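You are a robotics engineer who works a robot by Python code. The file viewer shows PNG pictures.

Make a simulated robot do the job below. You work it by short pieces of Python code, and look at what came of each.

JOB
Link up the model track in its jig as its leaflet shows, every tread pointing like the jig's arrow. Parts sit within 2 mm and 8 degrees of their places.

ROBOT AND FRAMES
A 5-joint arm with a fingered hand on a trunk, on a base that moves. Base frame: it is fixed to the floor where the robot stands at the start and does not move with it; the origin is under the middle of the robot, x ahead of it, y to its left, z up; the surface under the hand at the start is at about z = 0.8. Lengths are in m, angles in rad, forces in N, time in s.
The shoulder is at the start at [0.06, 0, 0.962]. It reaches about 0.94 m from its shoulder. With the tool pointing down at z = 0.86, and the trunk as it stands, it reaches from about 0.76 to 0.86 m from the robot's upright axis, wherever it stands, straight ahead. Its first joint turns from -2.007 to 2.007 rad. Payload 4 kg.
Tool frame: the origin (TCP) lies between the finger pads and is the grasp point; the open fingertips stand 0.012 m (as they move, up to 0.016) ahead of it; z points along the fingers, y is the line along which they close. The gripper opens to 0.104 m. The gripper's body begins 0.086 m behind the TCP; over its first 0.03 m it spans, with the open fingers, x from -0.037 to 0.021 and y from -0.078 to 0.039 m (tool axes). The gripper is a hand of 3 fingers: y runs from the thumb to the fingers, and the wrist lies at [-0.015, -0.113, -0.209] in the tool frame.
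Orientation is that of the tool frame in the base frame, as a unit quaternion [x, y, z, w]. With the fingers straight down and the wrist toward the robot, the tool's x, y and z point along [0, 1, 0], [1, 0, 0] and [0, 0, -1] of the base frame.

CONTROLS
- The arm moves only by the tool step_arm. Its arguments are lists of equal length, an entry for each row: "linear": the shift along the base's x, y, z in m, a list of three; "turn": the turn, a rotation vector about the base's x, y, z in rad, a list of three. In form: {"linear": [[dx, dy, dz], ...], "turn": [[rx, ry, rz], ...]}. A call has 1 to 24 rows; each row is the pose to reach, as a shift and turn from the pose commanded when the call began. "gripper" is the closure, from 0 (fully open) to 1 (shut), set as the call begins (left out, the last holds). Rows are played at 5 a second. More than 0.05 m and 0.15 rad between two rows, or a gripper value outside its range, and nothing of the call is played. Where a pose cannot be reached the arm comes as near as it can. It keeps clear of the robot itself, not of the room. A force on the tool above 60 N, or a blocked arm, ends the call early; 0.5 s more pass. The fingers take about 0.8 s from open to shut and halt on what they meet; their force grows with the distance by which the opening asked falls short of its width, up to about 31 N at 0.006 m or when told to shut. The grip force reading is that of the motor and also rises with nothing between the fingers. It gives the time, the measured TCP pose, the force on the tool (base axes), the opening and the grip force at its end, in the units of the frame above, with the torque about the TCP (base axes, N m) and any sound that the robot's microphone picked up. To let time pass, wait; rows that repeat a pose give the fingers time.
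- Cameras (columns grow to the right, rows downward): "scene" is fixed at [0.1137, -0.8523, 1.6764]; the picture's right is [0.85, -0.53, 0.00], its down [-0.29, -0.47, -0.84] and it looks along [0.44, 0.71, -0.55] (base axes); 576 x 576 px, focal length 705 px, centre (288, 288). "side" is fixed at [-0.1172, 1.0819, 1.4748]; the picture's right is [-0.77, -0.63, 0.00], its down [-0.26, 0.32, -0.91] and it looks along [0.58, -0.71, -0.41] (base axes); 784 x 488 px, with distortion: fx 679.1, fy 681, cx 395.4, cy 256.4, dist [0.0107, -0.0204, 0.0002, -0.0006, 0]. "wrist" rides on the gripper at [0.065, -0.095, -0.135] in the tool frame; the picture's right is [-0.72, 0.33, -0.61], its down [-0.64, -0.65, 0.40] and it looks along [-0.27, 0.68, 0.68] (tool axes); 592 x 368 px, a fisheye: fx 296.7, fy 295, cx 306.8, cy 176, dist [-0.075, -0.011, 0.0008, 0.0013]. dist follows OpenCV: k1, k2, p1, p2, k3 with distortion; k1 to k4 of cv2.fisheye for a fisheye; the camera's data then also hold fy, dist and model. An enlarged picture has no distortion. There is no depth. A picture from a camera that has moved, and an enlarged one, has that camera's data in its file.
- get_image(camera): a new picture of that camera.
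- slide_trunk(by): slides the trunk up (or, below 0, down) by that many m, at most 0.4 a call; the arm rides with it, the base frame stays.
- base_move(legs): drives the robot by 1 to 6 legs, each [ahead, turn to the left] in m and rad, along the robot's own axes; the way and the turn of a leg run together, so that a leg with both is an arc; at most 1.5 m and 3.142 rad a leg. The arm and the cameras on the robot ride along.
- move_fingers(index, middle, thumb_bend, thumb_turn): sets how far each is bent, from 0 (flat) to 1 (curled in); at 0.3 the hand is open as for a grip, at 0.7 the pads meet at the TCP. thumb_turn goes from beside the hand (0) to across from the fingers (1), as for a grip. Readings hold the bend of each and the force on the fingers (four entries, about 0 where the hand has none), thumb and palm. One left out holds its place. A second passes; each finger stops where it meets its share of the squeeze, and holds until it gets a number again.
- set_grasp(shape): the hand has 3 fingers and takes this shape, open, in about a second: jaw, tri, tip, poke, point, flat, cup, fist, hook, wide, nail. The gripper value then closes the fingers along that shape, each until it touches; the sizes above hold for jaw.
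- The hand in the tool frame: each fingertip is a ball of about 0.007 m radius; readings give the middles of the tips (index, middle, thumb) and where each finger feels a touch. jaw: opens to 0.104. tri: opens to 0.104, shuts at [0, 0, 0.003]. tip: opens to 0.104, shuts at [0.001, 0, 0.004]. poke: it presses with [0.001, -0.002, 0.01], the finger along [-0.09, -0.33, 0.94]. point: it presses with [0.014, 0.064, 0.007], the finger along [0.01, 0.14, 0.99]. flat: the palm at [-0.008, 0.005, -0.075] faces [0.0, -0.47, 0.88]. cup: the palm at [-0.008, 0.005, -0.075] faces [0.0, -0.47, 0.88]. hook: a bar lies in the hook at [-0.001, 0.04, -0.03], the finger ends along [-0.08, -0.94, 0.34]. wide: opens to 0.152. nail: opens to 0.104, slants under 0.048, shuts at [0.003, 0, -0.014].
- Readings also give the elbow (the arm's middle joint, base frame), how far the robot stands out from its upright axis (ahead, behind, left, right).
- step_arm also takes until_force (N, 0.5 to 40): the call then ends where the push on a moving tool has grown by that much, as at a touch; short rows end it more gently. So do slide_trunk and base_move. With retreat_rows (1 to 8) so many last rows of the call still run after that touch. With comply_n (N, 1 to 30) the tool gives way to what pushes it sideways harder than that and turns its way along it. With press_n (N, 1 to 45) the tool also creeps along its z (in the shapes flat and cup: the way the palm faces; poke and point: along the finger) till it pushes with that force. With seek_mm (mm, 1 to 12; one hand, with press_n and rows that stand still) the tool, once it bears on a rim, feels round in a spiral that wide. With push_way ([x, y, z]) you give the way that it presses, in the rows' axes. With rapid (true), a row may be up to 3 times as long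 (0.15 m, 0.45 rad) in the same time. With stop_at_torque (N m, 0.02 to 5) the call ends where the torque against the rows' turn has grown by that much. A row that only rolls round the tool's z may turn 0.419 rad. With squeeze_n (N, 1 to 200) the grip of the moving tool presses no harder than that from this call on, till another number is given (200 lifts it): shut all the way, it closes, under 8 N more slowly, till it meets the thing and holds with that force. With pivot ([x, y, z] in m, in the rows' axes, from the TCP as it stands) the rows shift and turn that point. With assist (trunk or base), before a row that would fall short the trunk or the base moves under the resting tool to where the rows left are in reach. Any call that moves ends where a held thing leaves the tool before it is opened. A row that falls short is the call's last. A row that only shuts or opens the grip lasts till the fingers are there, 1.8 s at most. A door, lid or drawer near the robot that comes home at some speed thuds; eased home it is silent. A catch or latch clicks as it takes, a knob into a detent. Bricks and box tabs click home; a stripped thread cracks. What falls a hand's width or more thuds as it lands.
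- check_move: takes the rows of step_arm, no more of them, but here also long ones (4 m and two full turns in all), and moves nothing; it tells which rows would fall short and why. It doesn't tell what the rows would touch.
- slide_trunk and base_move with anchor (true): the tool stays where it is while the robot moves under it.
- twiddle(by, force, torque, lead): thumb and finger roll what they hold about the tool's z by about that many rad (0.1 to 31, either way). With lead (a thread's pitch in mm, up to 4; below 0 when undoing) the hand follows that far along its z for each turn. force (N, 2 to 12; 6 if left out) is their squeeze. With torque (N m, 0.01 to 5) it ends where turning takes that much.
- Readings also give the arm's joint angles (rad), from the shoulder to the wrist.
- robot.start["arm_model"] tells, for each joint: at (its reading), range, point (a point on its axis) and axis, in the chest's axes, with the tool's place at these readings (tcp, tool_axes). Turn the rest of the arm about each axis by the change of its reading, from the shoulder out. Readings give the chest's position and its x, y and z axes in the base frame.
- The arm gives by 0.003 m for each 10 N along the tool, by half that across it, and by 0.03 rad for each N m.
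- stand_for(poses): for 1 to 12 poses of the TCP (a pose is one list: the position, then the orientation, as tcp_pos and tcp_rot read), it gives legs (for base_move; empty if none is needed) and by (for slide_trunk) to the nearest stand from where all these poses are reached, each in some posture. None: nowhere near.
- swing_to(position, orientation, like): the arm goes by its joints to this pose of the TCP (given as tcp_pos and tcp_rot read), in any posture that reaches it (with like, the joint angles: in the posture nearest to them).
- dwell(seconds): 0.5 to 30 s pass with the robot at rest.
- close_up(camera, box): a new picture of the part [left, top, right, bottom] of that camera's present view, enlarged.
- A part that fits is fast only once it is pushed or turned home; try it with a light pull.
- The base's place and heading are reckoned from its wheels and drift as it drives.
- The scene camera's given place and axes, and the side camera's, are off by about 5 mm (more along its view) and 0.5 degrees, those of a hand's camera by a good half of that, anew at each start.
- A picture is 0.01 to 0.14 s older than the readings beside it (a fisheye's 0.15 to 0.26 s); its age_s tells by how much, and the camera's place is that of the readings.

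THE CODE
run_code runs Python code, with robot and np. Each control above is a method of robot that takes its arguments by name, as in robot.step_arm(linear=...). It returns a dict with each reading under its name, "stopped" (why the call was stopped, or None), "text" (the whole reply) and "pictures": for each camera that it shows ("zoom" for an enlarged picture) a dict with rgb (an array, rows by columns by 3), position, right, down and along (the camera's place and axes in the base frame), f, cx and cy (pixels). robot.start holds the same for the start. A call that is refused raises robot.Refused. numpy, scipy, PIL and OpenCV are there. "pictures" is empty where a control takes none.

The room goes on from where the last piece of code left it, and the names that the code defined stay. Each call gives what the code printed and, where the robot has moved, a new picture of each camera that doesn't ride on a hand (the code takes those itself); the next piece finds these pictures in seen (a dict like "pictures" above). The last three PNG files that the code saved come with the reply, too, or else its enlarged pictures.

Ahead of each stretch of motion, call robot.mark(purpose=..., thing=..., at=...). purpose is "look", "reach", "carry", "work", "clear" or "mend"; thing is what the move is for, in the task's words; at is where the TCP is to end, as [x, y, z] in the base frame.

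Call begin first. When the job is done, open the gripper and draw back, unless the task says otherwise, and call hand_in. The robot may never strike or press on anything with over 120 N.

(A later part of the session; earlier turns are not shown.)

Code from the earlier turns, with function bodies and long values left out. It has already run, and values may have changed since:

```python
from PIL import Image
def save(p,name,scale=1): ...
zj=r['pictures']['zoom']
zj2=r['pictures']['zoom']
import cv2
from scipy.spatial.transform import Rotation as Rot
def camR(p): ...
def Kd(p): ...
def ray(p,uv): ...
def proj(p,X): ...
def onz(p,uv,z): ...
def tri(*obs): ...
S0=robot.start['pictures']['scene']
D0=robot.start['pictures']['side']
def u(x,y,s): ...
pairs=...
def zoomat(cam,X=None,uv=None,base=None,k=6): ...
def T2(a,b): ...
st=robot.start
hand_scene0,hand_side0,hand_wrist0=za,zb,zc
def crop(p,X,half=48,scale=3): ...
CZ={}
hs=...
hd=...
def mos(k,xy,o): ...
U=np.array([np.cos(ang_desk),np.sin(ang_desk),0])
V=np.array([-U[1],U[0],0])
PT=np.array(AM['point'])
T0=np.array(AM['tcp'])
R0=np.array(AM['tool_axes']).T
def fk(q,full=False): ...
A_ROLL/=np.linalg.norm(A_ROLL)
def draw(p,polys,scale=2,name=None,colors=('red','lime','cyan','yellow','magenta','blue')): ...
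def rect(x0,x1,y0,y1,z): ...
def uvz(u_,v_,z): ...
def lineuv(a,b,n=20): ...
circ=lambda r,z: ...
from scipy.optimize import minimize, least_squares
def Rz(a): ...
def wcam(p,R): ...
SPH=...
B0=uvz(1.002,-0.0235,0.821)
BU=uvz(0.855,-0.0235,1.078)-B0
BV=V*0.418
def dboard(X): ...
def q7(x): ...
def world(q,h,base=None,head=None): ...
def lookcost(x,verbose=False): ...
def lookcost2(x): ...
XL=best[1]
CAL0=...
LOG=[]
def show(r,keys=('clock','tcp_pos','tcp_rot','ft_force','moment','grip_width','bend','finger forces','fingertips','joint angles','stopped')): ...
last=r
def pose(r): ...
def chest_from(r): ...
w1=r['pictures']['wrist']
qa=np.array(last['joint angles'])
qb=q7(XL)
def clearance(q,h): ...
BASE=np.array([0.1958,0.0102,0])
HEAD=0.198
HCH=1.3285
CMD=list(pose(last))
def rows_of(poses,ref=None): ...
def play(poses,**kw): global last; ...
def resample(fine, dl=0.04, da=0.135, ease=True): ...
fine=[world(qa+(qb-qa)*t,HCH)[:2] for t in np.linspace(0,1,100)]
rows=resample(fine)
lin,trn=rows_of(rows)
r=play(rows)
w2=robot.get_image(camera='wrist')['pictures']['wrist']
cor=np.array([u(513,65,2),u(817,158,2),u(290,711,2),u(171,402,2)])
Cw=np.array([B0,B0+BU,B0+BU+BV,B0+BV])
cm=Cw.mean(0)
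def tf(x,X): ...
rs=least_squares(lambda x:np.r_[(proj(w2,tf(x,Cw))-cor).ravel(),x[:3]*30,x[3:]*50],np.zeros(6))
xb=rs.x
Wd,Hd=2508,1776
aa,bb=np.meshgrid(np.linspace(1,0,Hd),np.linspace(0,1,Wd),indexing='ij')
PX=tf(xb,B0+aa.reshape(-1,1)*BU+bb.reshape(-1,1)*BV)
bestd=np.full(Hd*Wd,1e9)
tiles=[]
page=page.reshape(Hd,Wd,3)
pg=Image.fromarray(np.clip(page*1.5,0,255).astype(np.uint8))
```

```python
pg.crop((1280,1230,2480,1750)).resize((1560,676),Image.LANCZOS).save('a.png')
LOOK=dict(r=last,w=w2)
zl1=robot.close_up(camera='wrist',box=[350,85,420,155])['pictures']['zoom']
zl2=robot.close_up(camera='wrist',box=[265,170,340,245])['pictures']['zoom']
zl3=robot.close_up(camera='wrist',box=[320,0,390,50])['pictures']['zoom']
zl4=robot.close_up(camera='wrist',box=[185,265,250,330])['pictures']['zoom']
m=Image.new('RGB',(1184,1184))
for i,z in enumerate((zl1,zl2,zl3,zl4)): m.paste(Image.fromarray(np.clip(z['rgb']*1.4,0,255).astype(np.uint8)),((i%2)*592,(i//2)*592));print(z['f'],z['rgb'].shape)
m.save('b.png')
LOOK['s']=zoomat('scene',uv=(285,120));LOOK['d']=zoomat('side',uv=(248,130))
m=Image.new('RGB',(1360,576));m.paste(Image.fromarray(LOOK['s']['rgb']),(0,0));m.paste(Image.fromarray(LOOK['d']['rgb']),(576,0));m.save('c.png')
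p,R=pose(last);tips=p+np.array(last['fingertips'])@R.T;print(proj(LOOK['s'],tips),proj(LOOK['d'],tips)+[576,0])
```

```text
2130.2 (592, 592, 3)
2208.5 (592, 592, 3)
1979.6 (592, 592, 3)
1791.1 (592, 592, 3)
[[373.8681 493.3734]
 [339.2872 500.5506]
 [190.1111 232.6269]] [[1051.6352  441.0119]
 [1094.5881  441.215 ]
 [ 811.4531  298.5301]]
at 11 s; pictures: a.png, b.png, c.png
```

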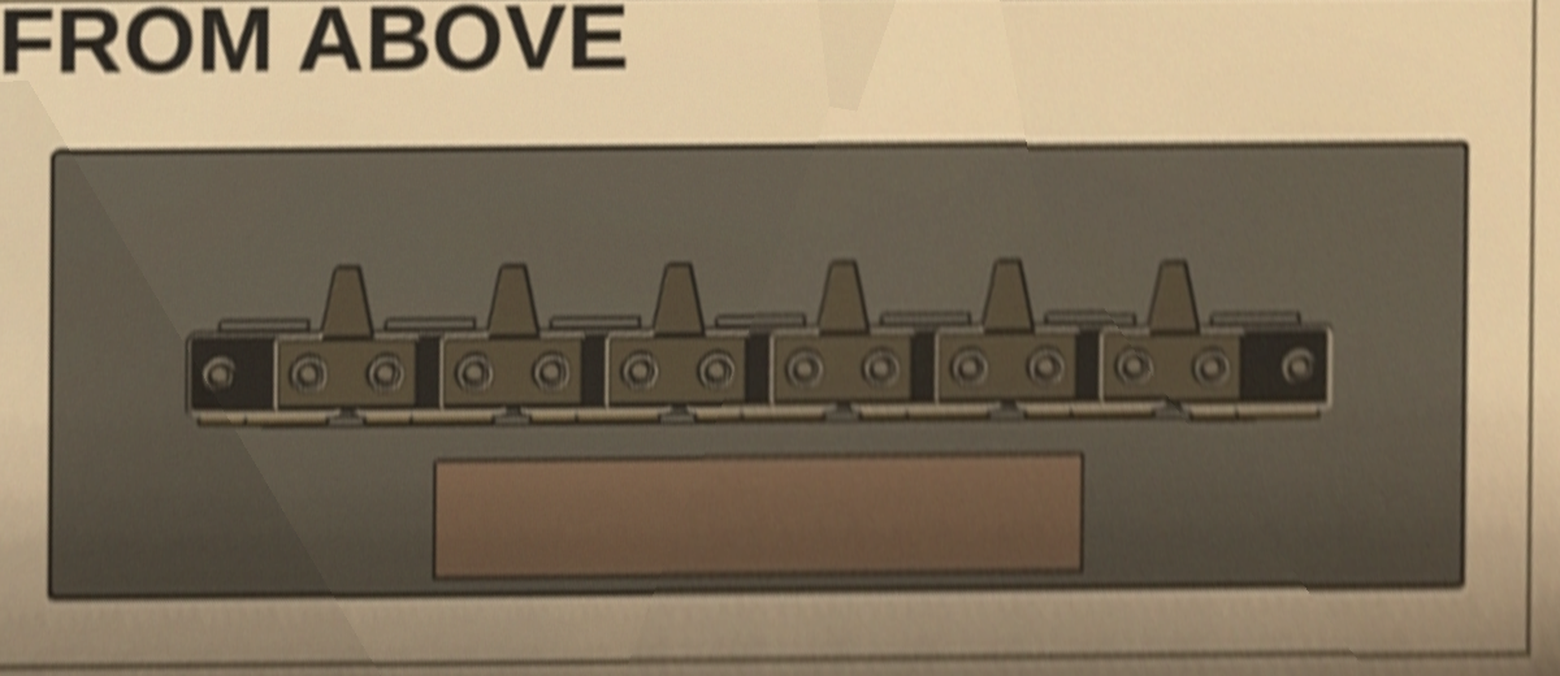

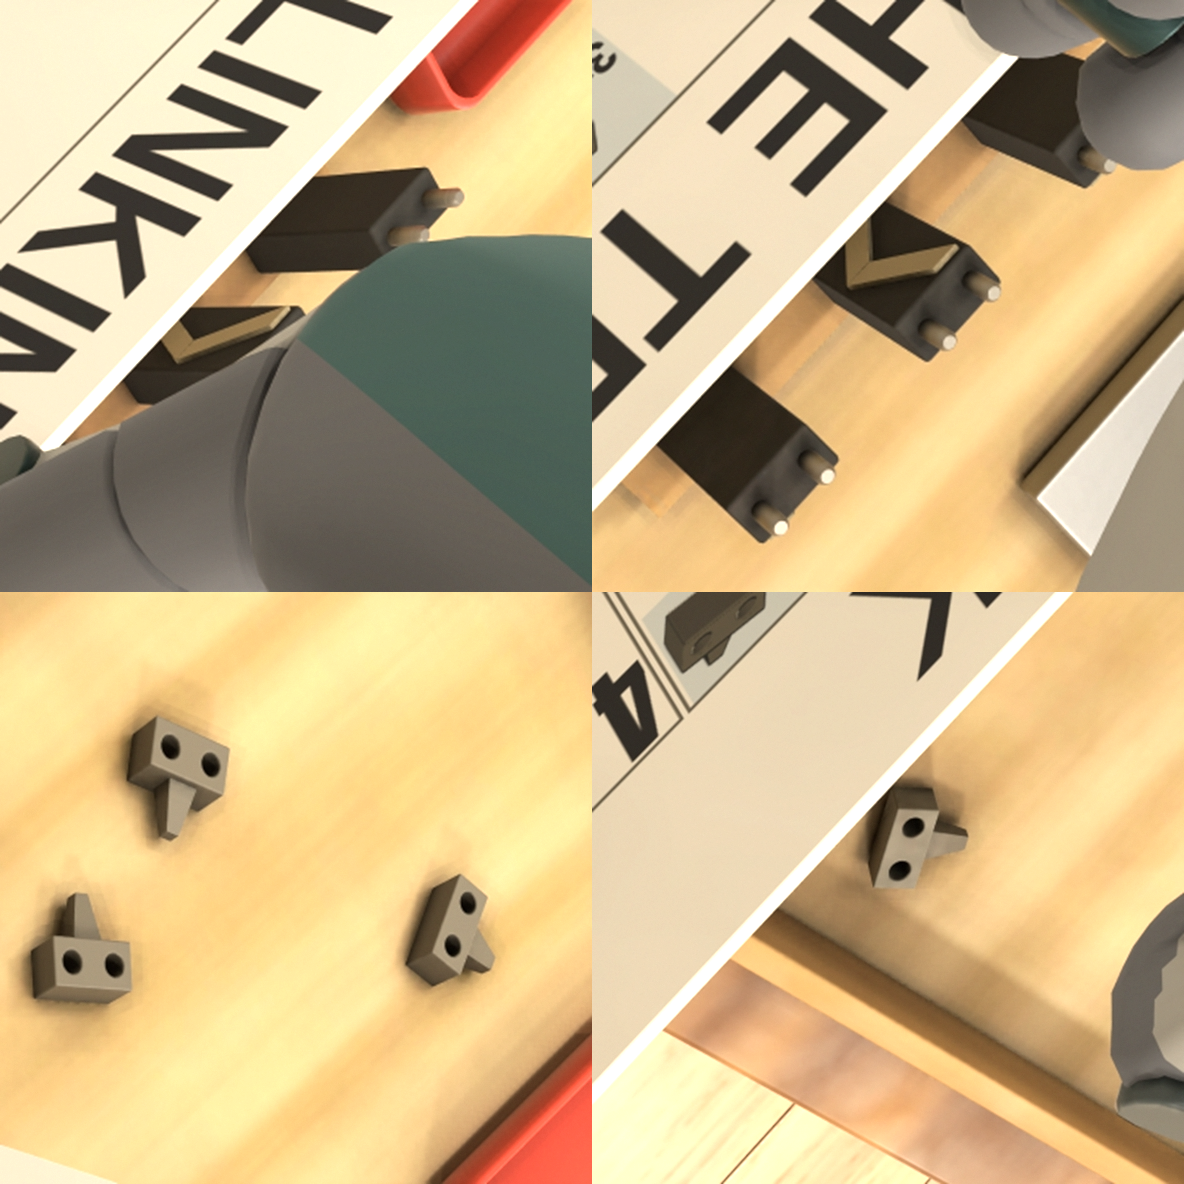

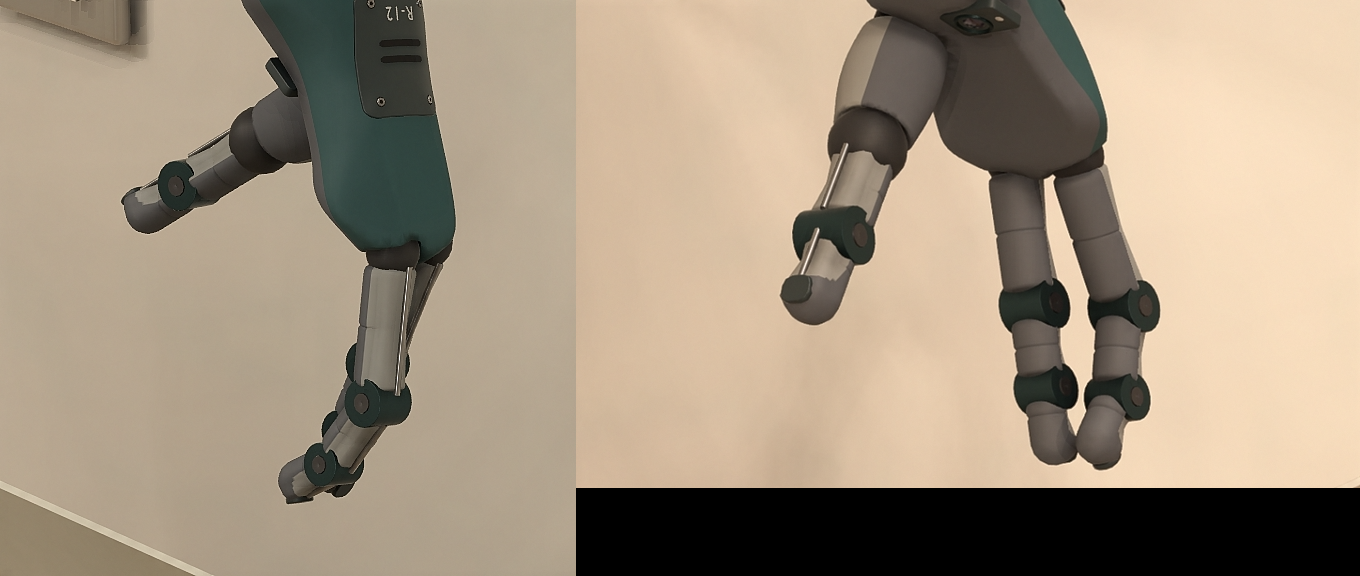

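```python
src='''
import numpy as np, cv2
from scipy.spatial.transform import Rotation as Rot
from scipy.optimize import least_squares
from scipy.ndimage import map_coordinates, gaussian_filter
def rv(w): return Rot.from_rotvec(w).as_matrix()
def pproj(c,X):
    q=(np.atleast_2d(X)-c['position'])@np.array([c['right'],c['down'],c['along']]).T
    return q[:,:2]/q[:,2:]*c['f']+[c['cx'],c['cy']]
def hexa(x0,x1,hy0,hz0,hy1=None,hz1=None,cy=0,cz=0):
    hy1=hy0 if hy1 is None else hy1;hz1=hz0 if hz1 is None else hz1
    Vv=np.array([[x0,-hy0,-hz0],[x0,hy0,-hz0],[x0,hy0,hz0],[x0,-hy0,hz0],[x1,-hy1,-hz1],[x1,hy1,-hz1],[x1,hy1,hz1],[x1,-hy1,hz1]])+[0,cy,cz]
    return solid(Vv)
def solid(Vv):
    F=[(0,1,2,3),(4,5,6,7),(0,1,5,4),(1,2,6,5),(2,3,7,6),(3,0,4,7)];c=Vv.mean(0);N=[];D=[]
    for f in F:
        n=np.cross(Vv[f[1]]-Vv[f[0]],Vv[f[2]]-Vv[f[1]]);n/=np.linalg.norm(n);n*=np.sign(n@(Vv[f[0]]-c));N.append(n);D.append(n@Vv[f[0]])
    E={}
    for i,f in enumerate(F):
        for a,b in zip(f,f[1:]+f[:1]): E.setdefault((min(a,b),max(a,b)),[]).append(i)
    return dict(V=Vv,N=np.array(N),D=np.array(D),E=E)
def hidden(P,eye,s,eps=1.2e-4):
    d=eye-P;den=d@s['N'].T;num=(s['D']-eps)-P@s['N'].T
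    with np.errstate(divide='ignore',invalid='ignore'): t=num/den
    t0=np.where(den<0,t,-np.inf).max(1);t1=np.where(den>0,t,np.inf).min(1)
    return (np.maximum(t0,0)<np.minimum(t1,1))
def seg_hidden(P,eye,a,b,r):
    out=np.zeros(len(P),bool);d=eye-P;d=d/np.linalg.norm(d,axis=1)[:,None]
    for c in np.linspace(a,b,max(1,int(np.linalg.norm(np.array(b)-a)/(0.5*r))+1)):
        w=c-P;t=(w*d).sum(1);out|=(t>0)&(np.linalg.norm(w-t[:,None]*d,axis=1)<r)
    return out
def samples(m,eye,step=0.0007):
    P=[];T=[];W=[]
    for s in m['solids']:
        if s.get('noedge'): continue
        for (a,b),fs in s['E'].items():
            A,B=s['V'][a],s['V'][b];vis=[(eye-A)@s['N'][i]/np.linalg.norm(eye-A) for i in fs]
            if max(vis)<0.06: continue
            sil=min(vis)<0
            if s.get('silonly') and not sil: continue
            L=np.linalg.norm(B-A);n=max(2,int(L/step/s.get('sparse',1)));t=np.linspace(0.12,0.88,n)[:,None]
            t_=(B-A)/L;pts=A+(B-A)*t
            rr=s.get('round',0)
            if rr:
                n1,n2=s['N'][fs[0]],s['N'][fs[1]];c=pts-rr*(n1+n2);e=eye-A;o=np.cross(t_,e);o/=np.linalg.norm(o);o*=np.sign(o@(n1+n2))
                pts=c+rr*(o if sil else (n1+n2)/np.sqrt(2));
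            P.append(pts);T.append(np.tile(t_,(n,1)));W.append(np.full(n,1. if sil else .6))
    for c,r,sg in m.get('circles',[]):
        if (eye[2]-c[2])*sg/np.linalg.norm(eye-c)<0.12: continue
        a=np.linspace(0,2*np.pi,28,endpoint=False);P.append(c+r*np.c_[np.cos(a),np.sin(a),0*a]);T.append(np.c_[-np.sin(a),np.cos(a),0*a]);W.append(np.full(28,1.))
    for c,r,z0,z1 in m.get('cyls',[]):
        e=eye[:2]-c;e/=np.linalg.norm(e);n=max(3,int(abs(z1-z0)/step))
        for sg in (-1,1):
            P.append(np.c_[np.tile(c+sg*r*np.array([-e[1],e[0]]),(n,1)),np.linspace(z0,z1,n)]);T.append(np.tile([0,0,1.],(n,1)));W.append(np.full(n,1.))
    P=np.concatenate(P);T=np.concatenate(T);W=np.concatenate(W);ok=np.ones(len(P),bool)
    for s in m['solids']: ok&=~hidden(P,eye,s,1.2e-4+0.6*s.get('round',0))
    for c,r,z0,z1 in m.get('cyls',[]): ok&=~seg_hidden(P,eye,np.r_[c,z0],np.r_[c,z1],r*0.93)
    return P[ok],T[ok],W[ok]
def prep(c):
    if '_g' not in c:
        g=np.sqrt(np.asarray(c['rgb'],np.float32)+8)*16;c['_g']=[gaussian_filter(g[...,i],1.0) for i in range(3)]
    return c['_g']
def search(c,Pw,Tw,rad,thr=1.2):
    g=prep(c);q=pproj(c,Pw);t=pproj(c,Pw+Tw*1e-4)-q;t/=np.linalg.norm(t,axis=1)[:,None]+1e-12;n=np.c_[-t[:,1],t[:,0]]
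    s=np.arange(-rad-1,rad+1.01,0.5);prof=0
    Z=[]
    for ch in g:
        acc=0
        for k in (-1.5,0,1.5):
            xy=q[:,None,:]+s[None,:,None]*n[:,None,:]+k*t[:,None,:];acc=acc+map_coordinates(ch,[xy[...,1],xy[...,0]],order=1,mode='nearest')/3
        Z.append(acc[:,4:]-acc[:,:-4])
    G=np.sqrt(sum(z**2 for z in Z)/3)/2;ss=s[2:-2]
    pk=np.zeros_like(G,bool);pk[:,1:-1]=(G[:,1:-1]>=G[:,:-2])&(G[:,1:-1]>G[:,2:])
    sc=np.where(pk,np.sqrt(G)*np.exp(-0.5*(ss/(0.8*rad))**2),0);i=np.clip(sc.argmax(1),1,len(ss)-2);ar=np.arange(len(q))
    a,b,cc=G[ar,i-1],G[ar,i],G[ar,i+1];off=ss[i]+0.5*np.clip(0.5*(a-cc)/(a-2*b+cc-1e-9),-1,1)
    h,w=g[0].shape;ok=(sc.max(1)>0)&(b>thr)&(q[:,0]>4)&(q[:,0]<w-5)&(q[:,1]>4)&(q[:,1]<h-5)
    return q+off[:,None]*n,n,ok,np.minimum(b/6,1)**.5
'''
open('/tmp/vis.py','w').write(src);exec(src)
def conn_model(L=.0232,W=.0118,H=.0112,rh=.0028,hb=.0042,hz=.0036,ht=.0019,hl=.011):
    return dict(solids=[hexa(-W/2,W/2,L/2,H/2),hexa(W/2,W/2+hl,hb,hz,ht,ht)],circles=[(np.array([0,s*.0065,g*H/2]),rh,g) for s in (-1,1) for g in (-1,1)])
# ---------- point bundle
OBS=[]  # (picture, kind, frame, name, pixel)
for k in hs:
    c=CZ[k]
    for j in (0,1):
        OBS.append((c['a'],'scene',1,k+str(j),mos(k,hs[k][j],c['oa'])))
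        if k in hd: OBS.append((c['b'],'side',1,k+str(j),mos(k,hd[k][j],c['ob'])))
for k,(a,b) in pairs.items(): OBS+=[(zj,'scene',1,k,u(*a,2)),(zj2,'side',1,k,u(*b,1.5))]
OBS+=[(zl3,'wrist',1,'J0',(169,746-592)),(zl3,'wrist',1,'J1',(210,764-592)),(zl3,'wrist',1,'I0',(71,961-592)),(zl3,'wrist',1,'I1',(114,964-592)),(zl3,'wrist',1,'K0',(452,946-592)),(zl3,'wrist',1,'K1',(467,902-592)),
      (zl4,'wrist',1,'A0',(899-592,871-592)),(zl4,'wrist',1,'A1',(912-592,827-592)),(zl2,'wrist',1,'cFL',(1037-592,497))]
c1=CAL0[1]
OBS+=[(c1,'wrist',0,'B0',(86,200)),(c1,'wrist',0,'B1',(86,223)),(c1,'wrist',0,'C0',(136,296)),(c1,'wrist',0,'C1',(152,302)),(c1,'wrist',0,'postR',(111,463)),(c1,'wrist',0,'cFR',(146,438)),(c1,'wrist',0,'cNR',(93,580)),(c1,'wrist',0,'tip',(35,442)),
      (hand_wrist0,'wrist',0,'A0',u(292,86,2)),(hand_wrist0,'wrist',0,'A1',u(319,106,2))]
def tipsw(r): p,R=pose(r);return p+np.array(r['fingertips'])@R.T
t0=tipsw(st);t1=tipsw(LOOK['r'])
FIX=[(hand_scene0,'scene',0,t0[0],u(774,668,2)),(hand_scene0,'scene',0,t0[1],u(866,693,2)),(hand_scene0,'scene',0,t0[2],u(380,1012,2)),
     (hand_side0,'side',0,t0[0],u(333,790,2)),(hand_side0,'side',0,t0[2],u(1227,793,2)),
     (CAL0[3],'wrist',0,t0[0],(178,313)),(CAL0[3],'wrist',0,t0[1],(268,401)),(CAL0[2],'wrist',0,t0[2],(168,372)),
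     (LOOK['s'],'scene',1,t1[1],(298,480)),(LOOK['s'],'scene',1,t1[2],(147,211)),
     (LOOK['d'],'side',1,t1[0],(1053-576,440)),(LOOK['d'],'side',1,t1[1],(1100-576,443)),(LOOK['d'],'side',1,t1[2],(814-576,297))]
def setcam(c,pos,Rc):
    d=dict(c);d['position']=pos;d['right'],d['down'],d['along']=Rc.T;return d
def camfix(c,kind,x,frame=1):
    # x: scene(6) side(6) wrist(6) frame0->now(3)
    Rc=camR(c);pos=np.array(c['position']);F=Rz(x[20]);t=np.array([x[18],x[19],0])
    if kind=='wrist':
        pos=pos+Rc@x[12:15];Rc=Rc@rv(x[15:18])
        if frame==0: pos=F@pos+t;Rc=F@Rc
    else:
        o=0 if kind=='scene' else 6;pos=F@(pos+x[o:o+3])+t;Rc=F@rv(x[o+3:o+6])@Rc
    return setcam(c,pos,Rc)
names=sorted({o[3] for o in OBS});init=[]
for n in names:
    ob=[(o[0],o[4]) for o in OBS if o[3]==n and o[1]!='wrist'];init.append(tri(*ob)[0] if len(ob)>1 else onz(*ob[0],0.828))
holes=[i for i,n in enumerate(names) if len(n)==2]
def ba(x,sep=False):
    Pn=x[22:].reshape(-1,3);res=[];r2=[]
    for c,kind,fr,n,px in OBS:
        cc=camfix(c,kind,x,fr);X=Pn[names.index(n)];res.append((pproj(cc,X)[0]-px)*np.linalg.norm(X-cc['position'])/c['f']*1000/(0.7 if kind=='wrist' else .25))
    for c,kind,fr,X,px in FIX:
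        cc=camfix(c,kind,x,fr)
        if fr==0: X=Rz(x[20])@X+[x[18],x[19],0]
        r2.append((pproj(cc,X)[0]-px)*np.linalg.norm(X-cc['position'])/c['f']*1000/(.4 if kind=='wrist' else .8))
    pr=np.r_[x[0:3]/.006,x[3:6]/.009,x[6:9]/.006,x[9:12]/.009,x[12:15]/.003,x[15:18]/.005,(Pn[holes,2]-x[21])/.0001]
    if sep: return np.array(res),np.array(r2)
    return np.r_[np.ravel(res),np.ravel(r2),pr]
rs=least_squares(ba,np.r_[np.zeros(21),.828,np.ravel(init)],loss='soft_l1',x_scale=0.003);XC=rs.x[:22].copy();print(XC)
a,b=ba(rs.x,True);print(np.abs(a).max(),a.std());print(b.T)
print([(o[1],o[3],np.round(e,1)) for o,e in zip(OBS,a) if o[1]=='wrist'])
PTS=dict(zip(names,rs.x[22:].reshape(-1,3)));print({k:PTS[k] for k in pairs})
print(np.linalg.norm(PTS['postL']-PTS['postR']))
```

```text
[ 0.0038 -0.     -0.0055 -0.0017  0.0008 -0.0059  0.0034 -0.0073 -0.0037  0.0009 -0.0013  0.0032 -0.0004 -0.0007 -0.0007  0.0005 -0.0083 -0.008  -0.0057
  0.0179 -0.025   0.8225]
7.086744178188964 0.8048894414786659
[[ 1.4081  0.7057  0.1691 -0.9773  0.1674  0.8206 -1.3743  0.0713 -0.1924 -2.4799 -1.5143 -2.6725 -0.8076]
 [-0.4297 -0.0582 -0.9969 -0.6039  0.3054  1.1329  0.4914 -9.2143 -1.2385 -0.3142  0.3018 -0.9422  0.3868]]
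[('wrist', 'J0', array([ 0.1, -0.1])), ('wrist', 'J1', array([-0.1, -0.3])), ('wrist', 'I0', array([-0.2,  0.4])), ('wrist', 'I1', array([-0.5,  0.4])), ('wrist', 'K0', array([ 0.1, -0.8])), ('wrist', 'K1', array([ 0.3, -0.3])), ('wrist', 'A0', array([-0.6,  1.5])), ('wrist', 'A1', array([-0.4,  1.9])), ('wrist', 'cFL', array([-0.7, -0.3])), ('wrist', 'B0', array([-1. ,  0.5])), ('wrist', 'B1', array([-0. , -0.7])), ('wrist', 'C0', array([ 7.1, -0.3])), ('wrist', 'C1', array([ 3. , -0.9])), ('wrist', 'postR', array([-0.4,  1. ])), ('wrist', 'cFR', array([-1. , -0.3])), ('wrist', 'cNR', array([-0.5, -0. ])), ('wrist', 'tip', array([0.7, 0.1])), ('wrist', 'A0', array([ 2.8, -0.2])), ('wrist', 'A1', array([ 1.8, -0.3]))]
{'postL': array([0.5639, 0.2133, 0.8341]), 'postR': array([0.5947, 0.0343, 0.8341]), 'cNL': array([0.5225, 0.2341, 0.8221]), 'cFL': array([0.596 , 0.2471, 0.8221]), 'cFR': array([0.6356, 0.013 , 0.8222]), 'cNR': array([0.5625, 0.0003, 0.8225]), 'tip': array([0.5632, 0.0689, 0.8228])}
0.18162724856710746
at 11 s; pictures: none, as the robot has not moved
```

```python
def FC(c,kind,frame=1): return camfix(c,kind,XC,frame)
def zoom(kind,X,k=6):
    """enlarged, calibrated picture of a fixed camera round the point X"""
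    b=S0 if kind=='scene' else D0
    return FC(zoomat(kind,uv=proj(FC(b,kind),X)[0],k=k),kind)
d=PTS['postL']-PTS['postR'];ANG=np.arctan2(d[1],d[0])-np.pi/2;U=np.array([np.cos(ANG),np.sin(ANG),0]);V=np.array([-U[1],U[0],0]);print('desk angle',np.degrees(ANG))
ZT=XC[21]-0.0112;print('table z',ZT)
def o2n(X): return Rz(XC[20])@X+[XC[18],XC[19],0]
B0=o2n(B0)+[0.002,-0.003,-0.005];BU=Rz(XC[20])@BU;BV=Rz(XC[20])@BV
CON={}
for k in hs:
    a,b=PTS[k+'0'],PTS[k+'1'];c=CZ[k];tipp=onz(FC(c['a'],'scene'),mos(k,hs[k][2],c['oa']),ZT+.0075)
    m=(a+b)/2;d=b-a;n=np.array([-d[1],d[0],0]);n*=np.sign(n@(tipp-m));CON[k]=(np.r_[m[:2],ZT+.0056],np.arctan2(n[1],n[0]))
    print(k,CON[k][0],round(m@U,4),round(m@V,4),round(np.degrees(CON[k][1]-ANG)))
SA,CA=A_ROLL[1],A_ROLL[2]
HM=np.array([[0,CA,-SA],[1,0,0],[0,-SA,-CA]])  # tool -> hand frame (s,x,h)
def Rhand(th): return Rz(th)@HM
L1=np.linalg.norm(PT[3]-PT[1]);L2=np.linalg.norm(PT[5]-PT[3]);WR=R0.T@(PT[5]-T0)
z_=fk(np.zeros(7),True)[2];e1=np.arctan2(z_[2][0]-z_[1][0],z_[2][2]-z_[1][2]);e2=np.arctan2(z_[3][0]-z_[2][0],z_[3][2]-z_[2][2])
def ik(p,R,h=None):
    h=HCH if h is None else h
    Rb=Rz(HEAD);w=Rb.T@(p+R@WR-np.array([BASE[0],BASE[1],h]))-np.array([.06,0,0]);Rl=Rb.T@R
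    az=np.arctan2(w[1],w[0]);rr=np.hypot(w[0],w[1]);dd=np.hypot(rr,w[2])
    ce=(dd**2-L1**2-L2**2)/(2*L1*L2);el=np.arccos(np.clip(ce,-1,1))
    t1=np.arctan2(rr,w[2])-np.arctan2(L2*np.sin(el),L1+L2*np.cos(el));q2=t1-e1;q4=t1+el-e2-q2
    a=Rz(-az)@Rl@A_ROLL;pit=np.arctan2(a[0],a[2])%(2*np.pi);q=np.array([-az,q2,0,q4,0,pit-q2-q4,0])
    Rf=fk(q)[1];q[6]=Rot.from_matrix(Rf.T@Rl).as_rotvec()@A_ROLL
    return q,dd,np.arcsin(a[1])
print(ik(*pose(last)),last['joint angles'])
PIN0=HM.T@np.array([-0.008,0.018,0.008])
def hpose(P,th,pin=None):
    R=Rhand(th);return P-R@(PIN0 if pin is None else pin),R
HWORK=1.055
for k,(P,psi) in CON.items():
    out=[]
    for sgn in (1,-1):
        th=psi+(0 if sgn>0 else np.pi)-np.pi/2-np.radians(35)
        q,dd,lat=ik(*hpose(P+[0,0,.003],th),HWORK);out.append((round(dd,3),round(q[6],2)))
    print(k,'P1',out[0],'P2',out[1])
JC=(PTS['postL']+PTS['postR'])/2
for i in (0,5):
    print([ (np.round(ik(*hpose(JC+V*(0.07-.028*i),ANG+o-np.pi/2-np.radians(35)),HWORK)[0],2)) for o in (0,np.pi)])
```

```text
desk angle 9.757359706991105
table z 0.8112990896691167
A [0.6329 0.4932 0.8169] 0.7073 0.3788 -151
B [0.6697 0.1326 0.8169] 0.6824 0.0172 133
C [0.6887 0.0612 0.8169] 0.6891 -0.0565 -147
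D [ 0.6229 -0.1031  0.8169] 0.5964 -0.2072 -168
E [0.7678 0.0006 0.8169] 0.7568 -0.1296 -38
G [0.8451 0.0479 0.8169] 0.841 -0.096 -69
H [0.9127 0.0847 0.8169] 0.9139 -0.0712 -135
I [0.9376 0.0139 0.8169] 0.9264 -0.1451 -36
J [ 0.9688 -0.039   0.8169] 0.9482 -0.2026 131
K [ 0.8982 -0.1055  0.8169] 0.8673 -0.2562 -153
L [ 0.9919 -0.1569  0.8169] 0.951 -0.3227 -49
(array([-0.25  ,  1.2709,  0.    ,  0.426 ,  0.    ,  1.6576,  1.768 ]), np.float64(0.694092260072995), np.float64(-1.1277498187417252e-05)) [-0.248, 1.288, 0.0, 0.393, 0.0, 1.674, 1.768]
A P1 (np.float64(0.659), np.float64(-0.73)) P2 (np.float64(0.55), np.float64(2.4))
B P1 (np.float64(0.476), np.float64(-0.12)) P2 (np.float64(0.386), np.float64(-3.11))
C P1 (np.float64(0.469), np.float64(-1.51)) P2 (np.float64(0.407), np.float64(1.42))
D P1 (np.float64(0.42), np.float64(-1.56)) P2 (np.float64(0.363), np.float64(1.35))
E P1 (np.float64(0.46), np.float64(2.66)) P2 (np.float64(0.568), np.float64(-0.52))
G P1 (np.float64(0.553), np.float64(-2.95)) P2 (np.float64(0.631), np.float64(0.06))
H P1 (np.float64(0.685), np.float64(-1.74)) P2 (np.float64(0.641), np.float64(1.25))
I P1 (np.float64(0.629), np.float64(2.64)) P2 (np.float64(0.737), np.float64(-0.53))
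J P1 (np.float64(0.769), np.float64(-0.38)) P2 (np.float64(0.665), np.float64(2.8))
K P1 (np.float64(0.681), np.float64(-1.72)) P2 (np.float64(0.635), np.float64(1.28))
L P1 (np.float64(0.705), np.float64(2.63)) P2 (np.float64(0.813), np.float64(-0.53))
[array([-0.31,  0.27,  0.  ,  2.46,  0.  ,  0.41,  2.52]), array([-0.3 ,  0.47,  0.  ,  2.1 ,  0.  ,  0.57, -0.63])]
[array([0.17, 0.25, 0.  , 2.51, 0.  , 0.39, 2.04]), array([ 0.05,  0.43,  0.  ,  2.17,  0.  ,  0.54, -0.98])]
at 11 s; pictures: none, as the robot has not moved
```

```python
P,psi=CON['D'];th=psi+np.pi-np.radians(125)
dz=HCH-HWORK
goal=hpose(P+[0,0,0.06+dz],th);qb=ik(*goal)[0];qa=ik(*CMD)[0];print(qa,qb)
fine=[world(qa+(qb-qa)*t,HCH)[:2] for t in np.linspace(0,1,100)]
print([clearance(qa+(qb-qa)*t,HCH)[0] for t in np.linspace(0,1,15)], min((p+SPH[:,:3]@R.T)[:,2].min() for p,R in fine))
rows=resample(fine);print(len(rows))
lin,trn=rows_of(rows);print(robot.check_move(linear=lin,turn=trn)['text'])
```

```text
[-0.2501  1.3191  0.      0.3341  0.      1.7023  1.7668] [0.6534 0.2726 0.     2.2513 0.     0.6178 1.3461]
[np.float64(0.038), np.float64(0.044), np.float64(0.047), np.float64(0.047), np.float64(0.045), np.float64(0.062), np.float64(0.093), np.float64(0.115), np.float64(0.131), np.float64(0.154), np.float64(0.182), np.float64(0.213), np.float64(0.245), np.float64(0.277), np.float64(0.309)] 1.1043824452958084
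16
every row is in reach
fingertips at the last pose, as now bent (base frame): [[0.598, -0.152, 1.106], [0.582, -0.148, 1.104], [0.613, -0.06, 1.177]]
at 11 s; pictures: scene, side
```

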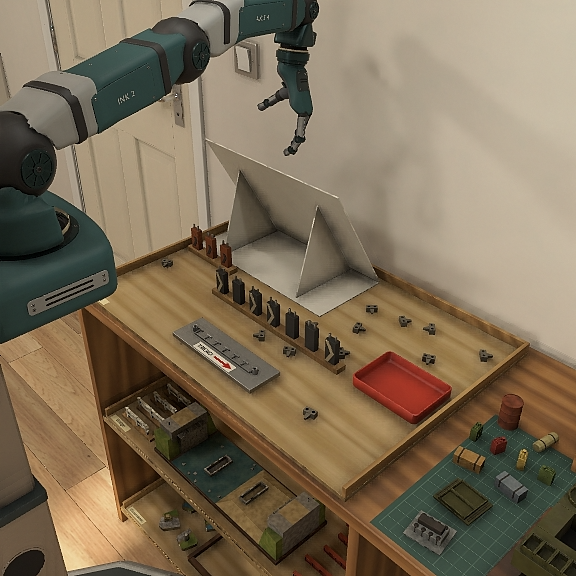

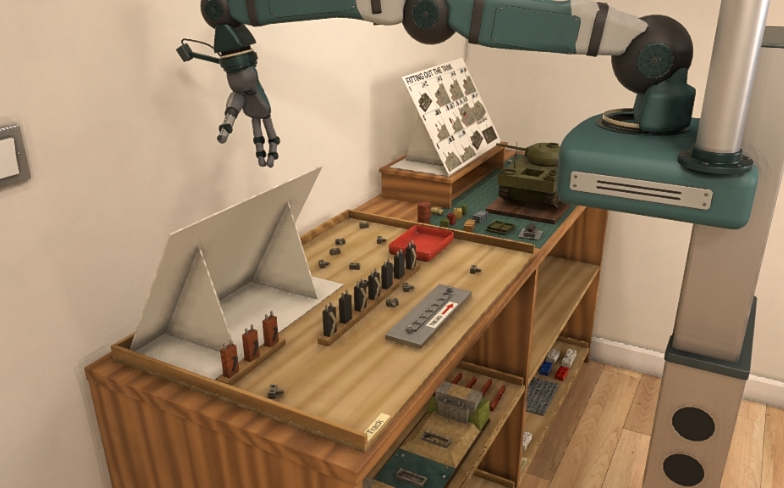

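```python
def L3(p): return [round(float(v),4) for v in p]
robot.mark(purpose='reach',thing='track connector',at=L3(hpose(P+[0,0,0.003],th)[0]))
r=play(rows,squeeze_n=8);show(r)
def tipsH(r): return np.array(r['fingertips'])@HM.T*1000
FD=[(st['bend'],np.array(st['fingertips']))]
def fingers(**kw):
    global last
    r=robot.move_fingers(**kw);last=r;LOG.append(r);FD.append((r['bend'],np.array(r['fingertips'])))
    print('bend',r['bend'],'forces',r['finger forces'],'grasp',r['grasp_force'],'w',r['grip_width'],'stop',r['stopped']);print(tipsH(r).round(1).tolist());return r
r=fingers(index=0.76,middle=0.95,thumb_bend=0.62,thumb_turn=0.68);print(r['text'])
r=robot.slide_trunk(by=round(-float(dz),4));last=r;show(r);HCH=HWORK;CMD[0]=CMD[0]-[0,0,dz];print(r['chest position'],pose(r)[0]-CMD[0])
p,R=pose(last)
za=zoom('scene',p+[0,0,.03]);zb=zoom('side',p+[0,0,.03])
save(za,'a.png',2);save(zb,'b.png',2)
zc=robot.close_up(camera='wrist',box=[200,110,440,350])['pictures']['zoom'];save(zc,'c.png',2)
tw=tipsw(last);print(pproj(za,tw)*2,pproj(zb,tw)*2,pproj(FC(zc,'wrist'),tw)*2)
```

```text
clock 14.6 | tcp_pos [0.6026, -0.1082, 1.1437] | tcp_rot [0.942, -0.107, 0.037, -0.315] | ft_force [0.2, -0.1, -1.2] | moment [0.02, 0.02, 0.01] | grip_width 0.1037 | bend [0.3, 0.3, 0.3, 0.97] | finger forces [0.0, 0.1, 0.1, 0.0, 0.0, 0.0] | fingertips [[0.0058, 0.0583, 0.0026], [-0.0108, 0.0586, 0.004], [-0.0003, -0.0585, 0.0023]] | joint angles [0.658, 0.272, 0.0, 2.253, 0.0, 0.614, 1.339] | stopped None | 
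bend [0.42, 0.45, 0.37, 0.91] forces [0.1, 0.1, 0.1, 0.1, 0.0, 0.0] grasp 0.1 w 0.0587 stop None
[[28.3, 9.7, -30.8], [27.8, -11.2, -27.9], [-28.5, 15.3, 15.1]]
clock: 15.9
tcp_pos: [0.6028, -0.1081, 1.1438]
tcp_rot: [0.942, -0.107, 0.036, -0.315]
ft_force: [0.2, -0.1, -0.3]
mean force: [-0.01, 0.06, 0.0]
moment: [0.0, -0.01, 0.03]
grip_width: 0.0587
grasp_force: 0.1
shape: fingers
bend: [0.42, 0.45, 0.37, 0.91]
finger forces: [0.1, 0.1, 0.1, 0.1, 0.0, 0.0]
fingertips: [[0.0097, 0.0411, 0.0076], [-0.0112, 0.039, 0.0055], [0.0153, -0.0319, 0.0051]]
joint angles: [0.656, 0.274, 0.0, 2.251, 0.0, 0.616, 1.339]
elbow: [0.3684, -0.0361, 1.6467]
trunk travel left (down, up): [-0.842, 0.148]
robot x, y, heading: [0.1948, 0.0146, 0.205]
stands out: [0.454, 0.286, 0.326, 0.326]
chest position: [0.1947, 0.0093, 1.3295]
chest axes: [[0.9803, 0.1976, 0.0], [-0.1976, 0.9803, 0.0], [0.0, 0.0, 1.0]]
clock 19.7 | tcp_pos [0.602, -0.1083, 0.8704] | tcp_rot [0.942, -0.107, 0.037, -0.315] | ft_force [-0.6, -0.2, -0.5] | moment [-0.03, -0.04, 0.0] | grip_width 0.0118 | bend [0.76, 0.85, 0.63, 0.85] | finger forces [0.1, 0.0, 0.0, 0.0, 0.1, 0.1] | fingertips [[0.0062, -0.0054, -0.0042], [-0.0102, -0.0152, -0.0275], [0.0264, -0.0221, 0.002]] | joint angles [0.658, 0.272, 0.0, 2.251, 0.0, 0.618, 1.339] | stopped None | 
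[0.1942, 0.0091, 1.0558] [-0.0016 -0.0014  0.0014]
[[610.5047 685.923 ]
 [518.0578 607.589 ]
 [698.9219 549.3229]] [[746.7962 597.8749]
 [842.5095 493.58  ]
 [604.3571 561.8517]] [[467.4422 510.8751]
 [634.5569 596.6865]
 [288.8843 530.372 ]]
at 20 s; pictures: scene, side, a.png, b.png, c.png
```

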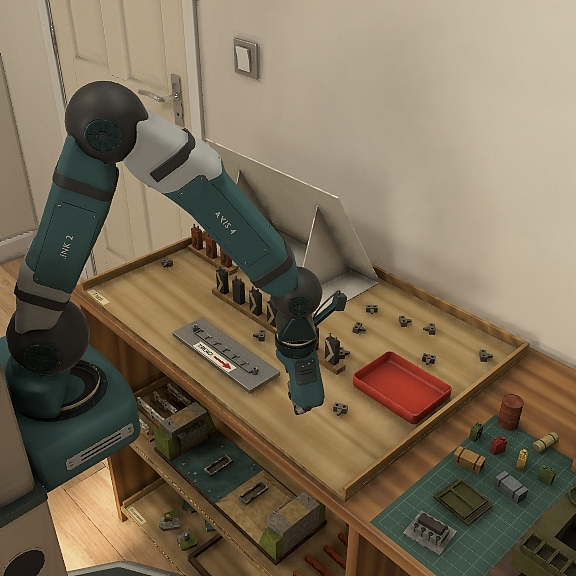

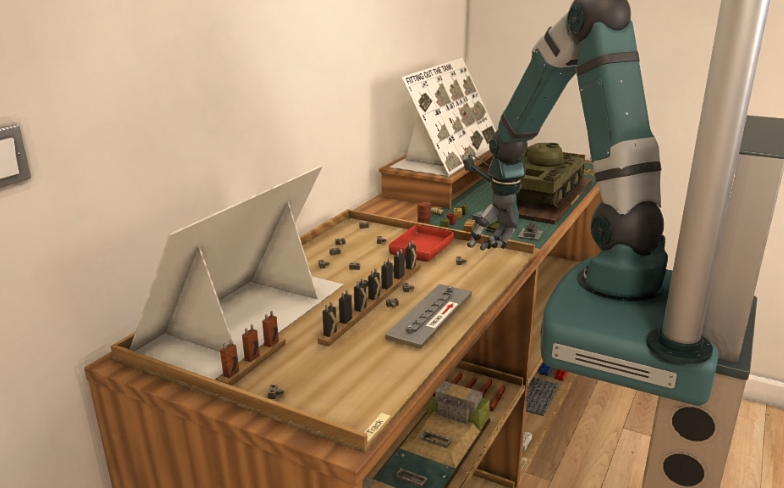

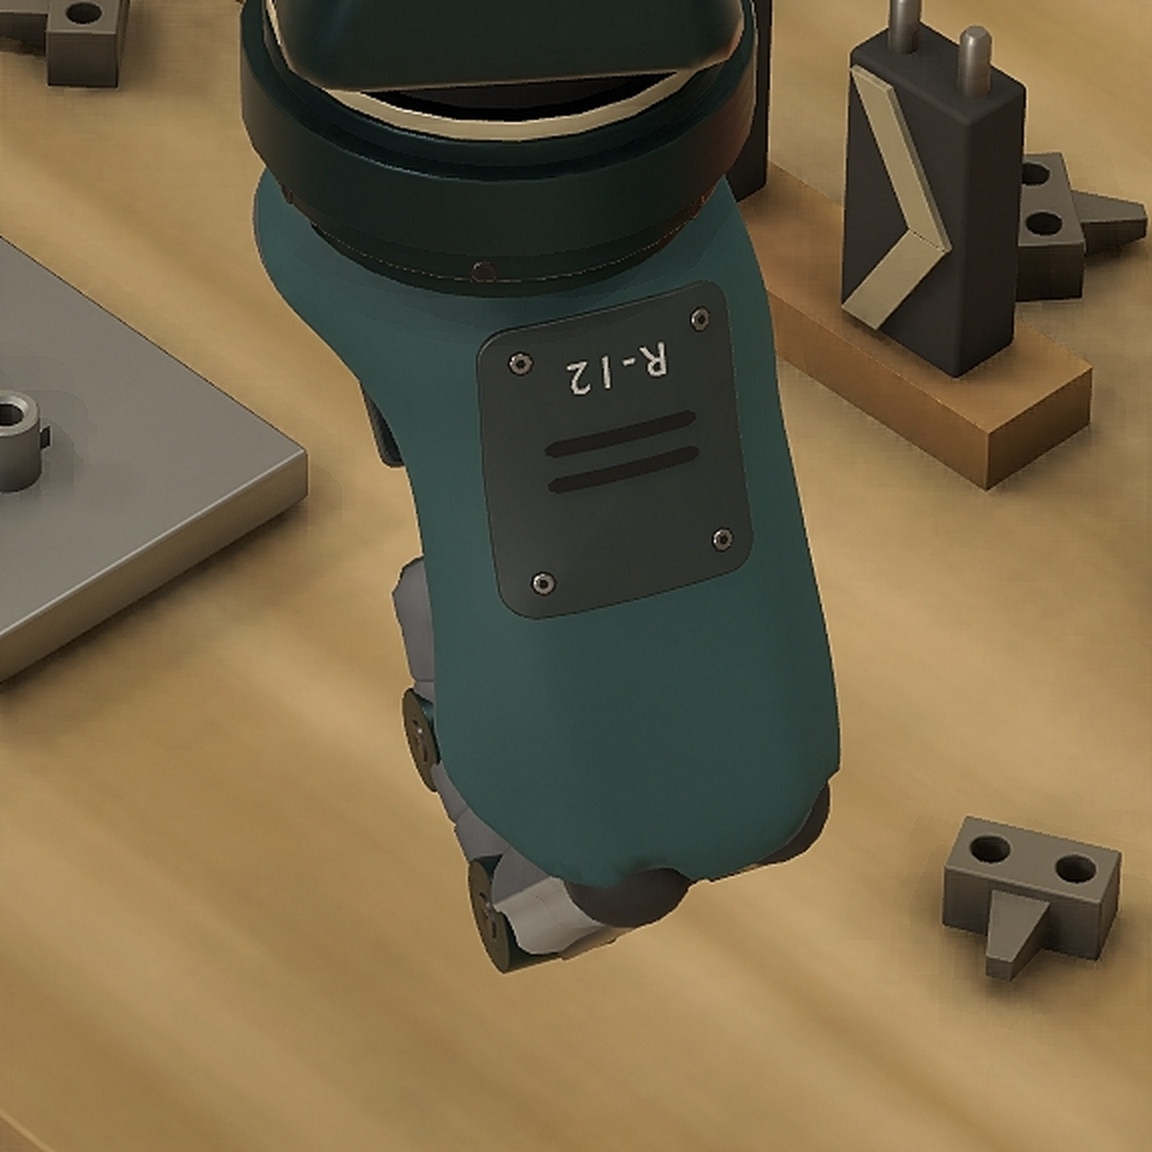

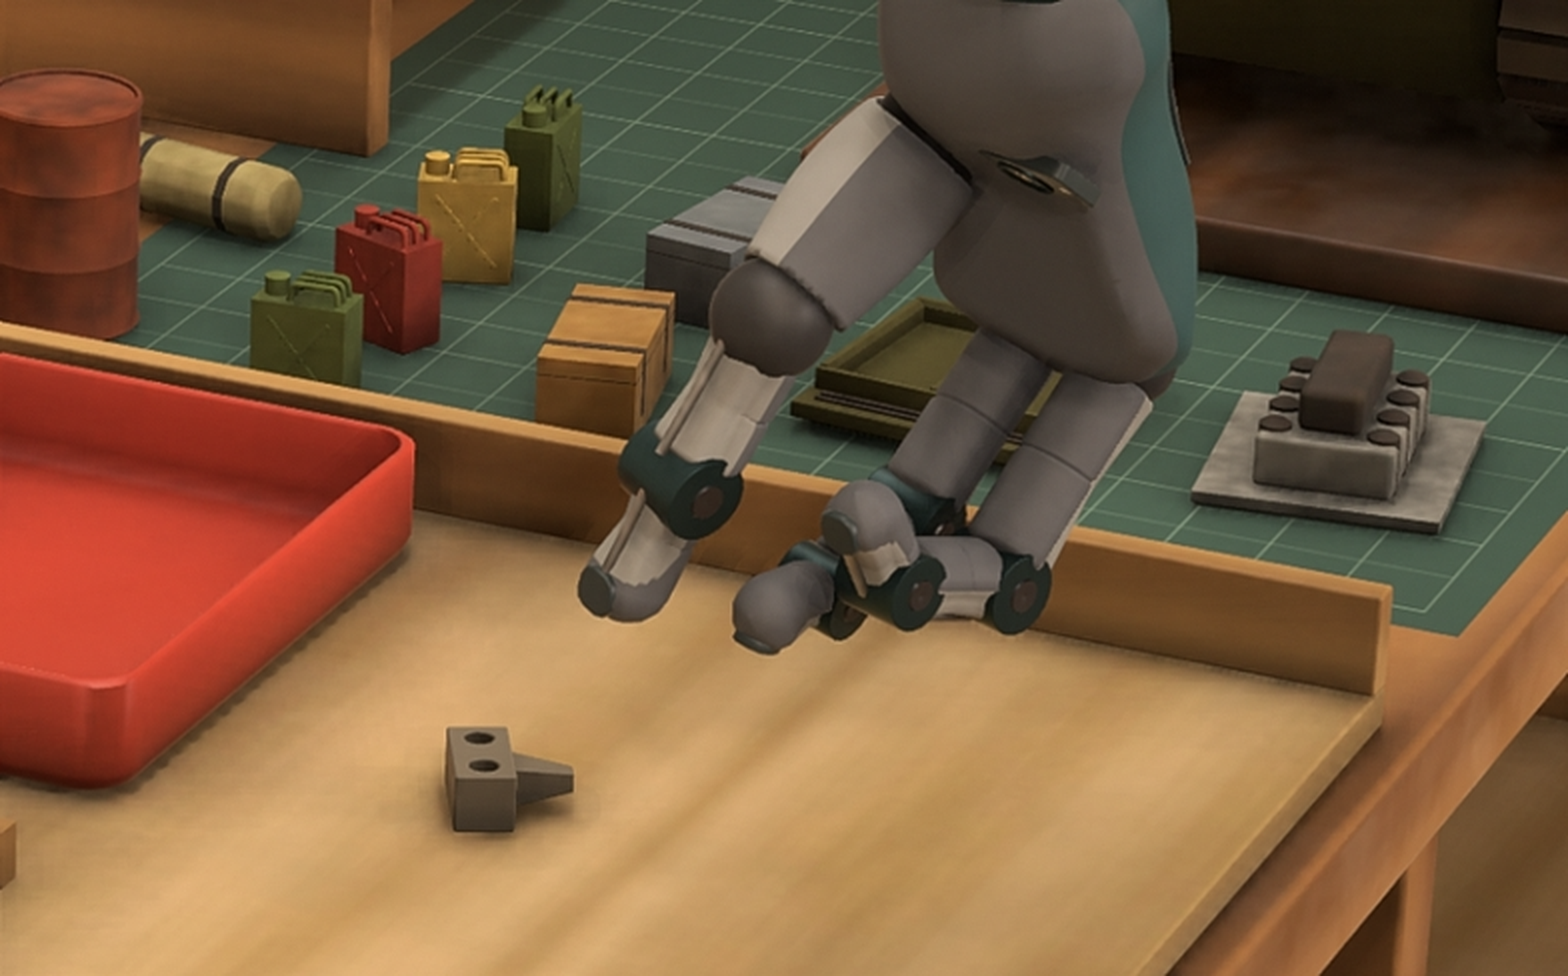

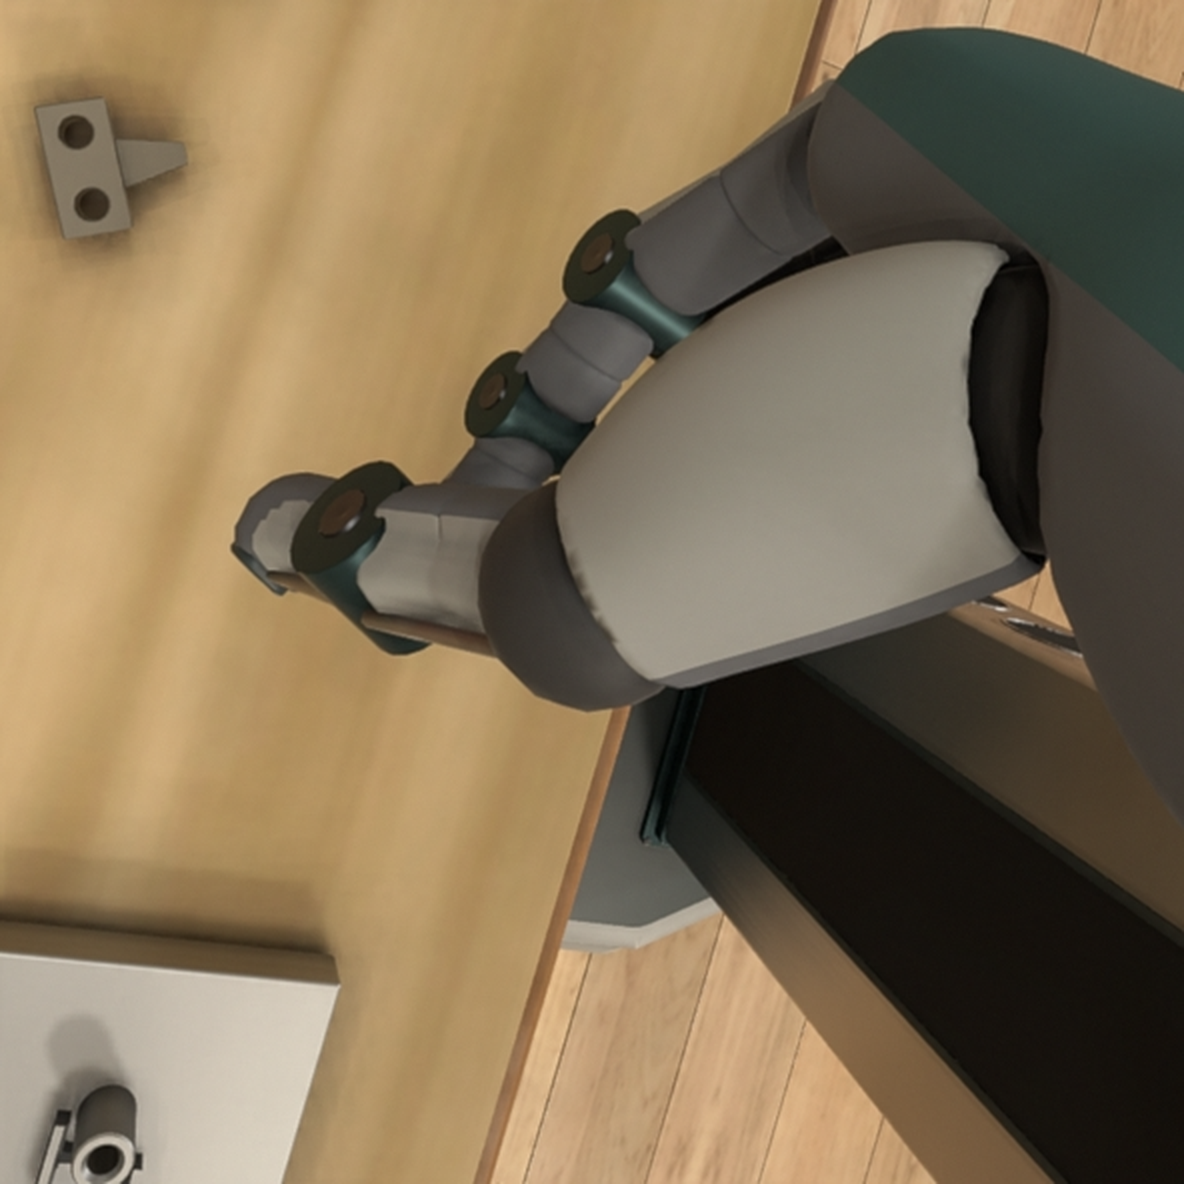

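```python
r=robot.dwell(seconds=0.5);last=r;show(r);print(tipsH(r))
HOV=dict(r=r,side=zb,scene=za,wr=zc)
def wraw(X,half=40):
    p,R=pose(last);uv=proj(wcam(p,R),X)[0]
    b=[float(np.clip(uv[0]-half,0,591-2*half)),float(np.clip(uv[1]-half,0,367-2*half))]
    return robot.close_up(camera='wrist',box=[b[0],b[1],b[0]+2*half,b[1]+2*half])['pictures']['zoom']
Dn=onz(za,u(1032,858,2),XC[21]);print(Dn,Dn-CON['D'][0])
p,R=pose(last)
w_D=wraw(Dn,45);w_post=wraw(PTS['postR'],45);w_f=wraw(p+[0,0,.01],60);w_c=wraw(PTS['cNR'],45)
m=Image.new('RGB',(1184,1184))
for i,z in enumerate((w_D,w_post,w_f,w_c)): m.paste(Image.fromarray(z['rgb']),((i%2)*592,(i//2)*592));print(z['f'],z['rgb'].shape)
m.save('a.png')
s_D=zoomat('scene',uv=(340,408));d_D=zoomat('side',uv=(478,243))
m=Image.new('RGB',(1500,1000))
m.paste(Image.fromarray(s_D['rgb']).crop((238,238,338,338)).resize((400,400),Image.BICUBIC),(0,0))
m.paste(Image.fromarray(d_D['rgb']).crop((240,130,600,400)).resize((1080,810),Image.BICUBIC),(410,0));m.save('b.png')
w3=robot.get_image(camera='wrist')['pictures']['wrist'];save(w3,'c.png',2)
```

```text
clock 20.2 | tcp_pos [0.6019, -0.1082, 0.8702] | tcp_rot [0.942, -0.107, 0.037, -0.315] | ft_force [0.8, 0.4, 0.2] | moment [0.03, 0.0, 0.01] | grip_width 0.0123 | bend [0.76, 0.88, 0.62, 0.84] | finger forces [0.0, 0.1, 0.0, 0.0, 0.0, 0.1] | fingertips [[0.0062, -0.0054, -0.0042], [-0.0097, -0.0179, -0.0345], [0.0271, -0.0212, 0.0009]] | joint angles [0.658, 0.272, 0.0, 2.251, 0.0, 0.618, 1.339] | stopped None | 
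[[ -1.7852   6.2      6.604 ]
 [  6.4658  -9.7     38.3256]
 [-17.4731  27.1     12.0392]]
[ 0.674  -0.1223  0.8225] [ 0.0512 -0.0191  0.0056]
1587.9 (592, 592, 3)
1096.2 (592, 592, 3)
1322.6 (592, 592, 3)
1246.0 (592, 592, 3)
at 20 s; pictures: scene, side, a.png, b.png, c.png
```

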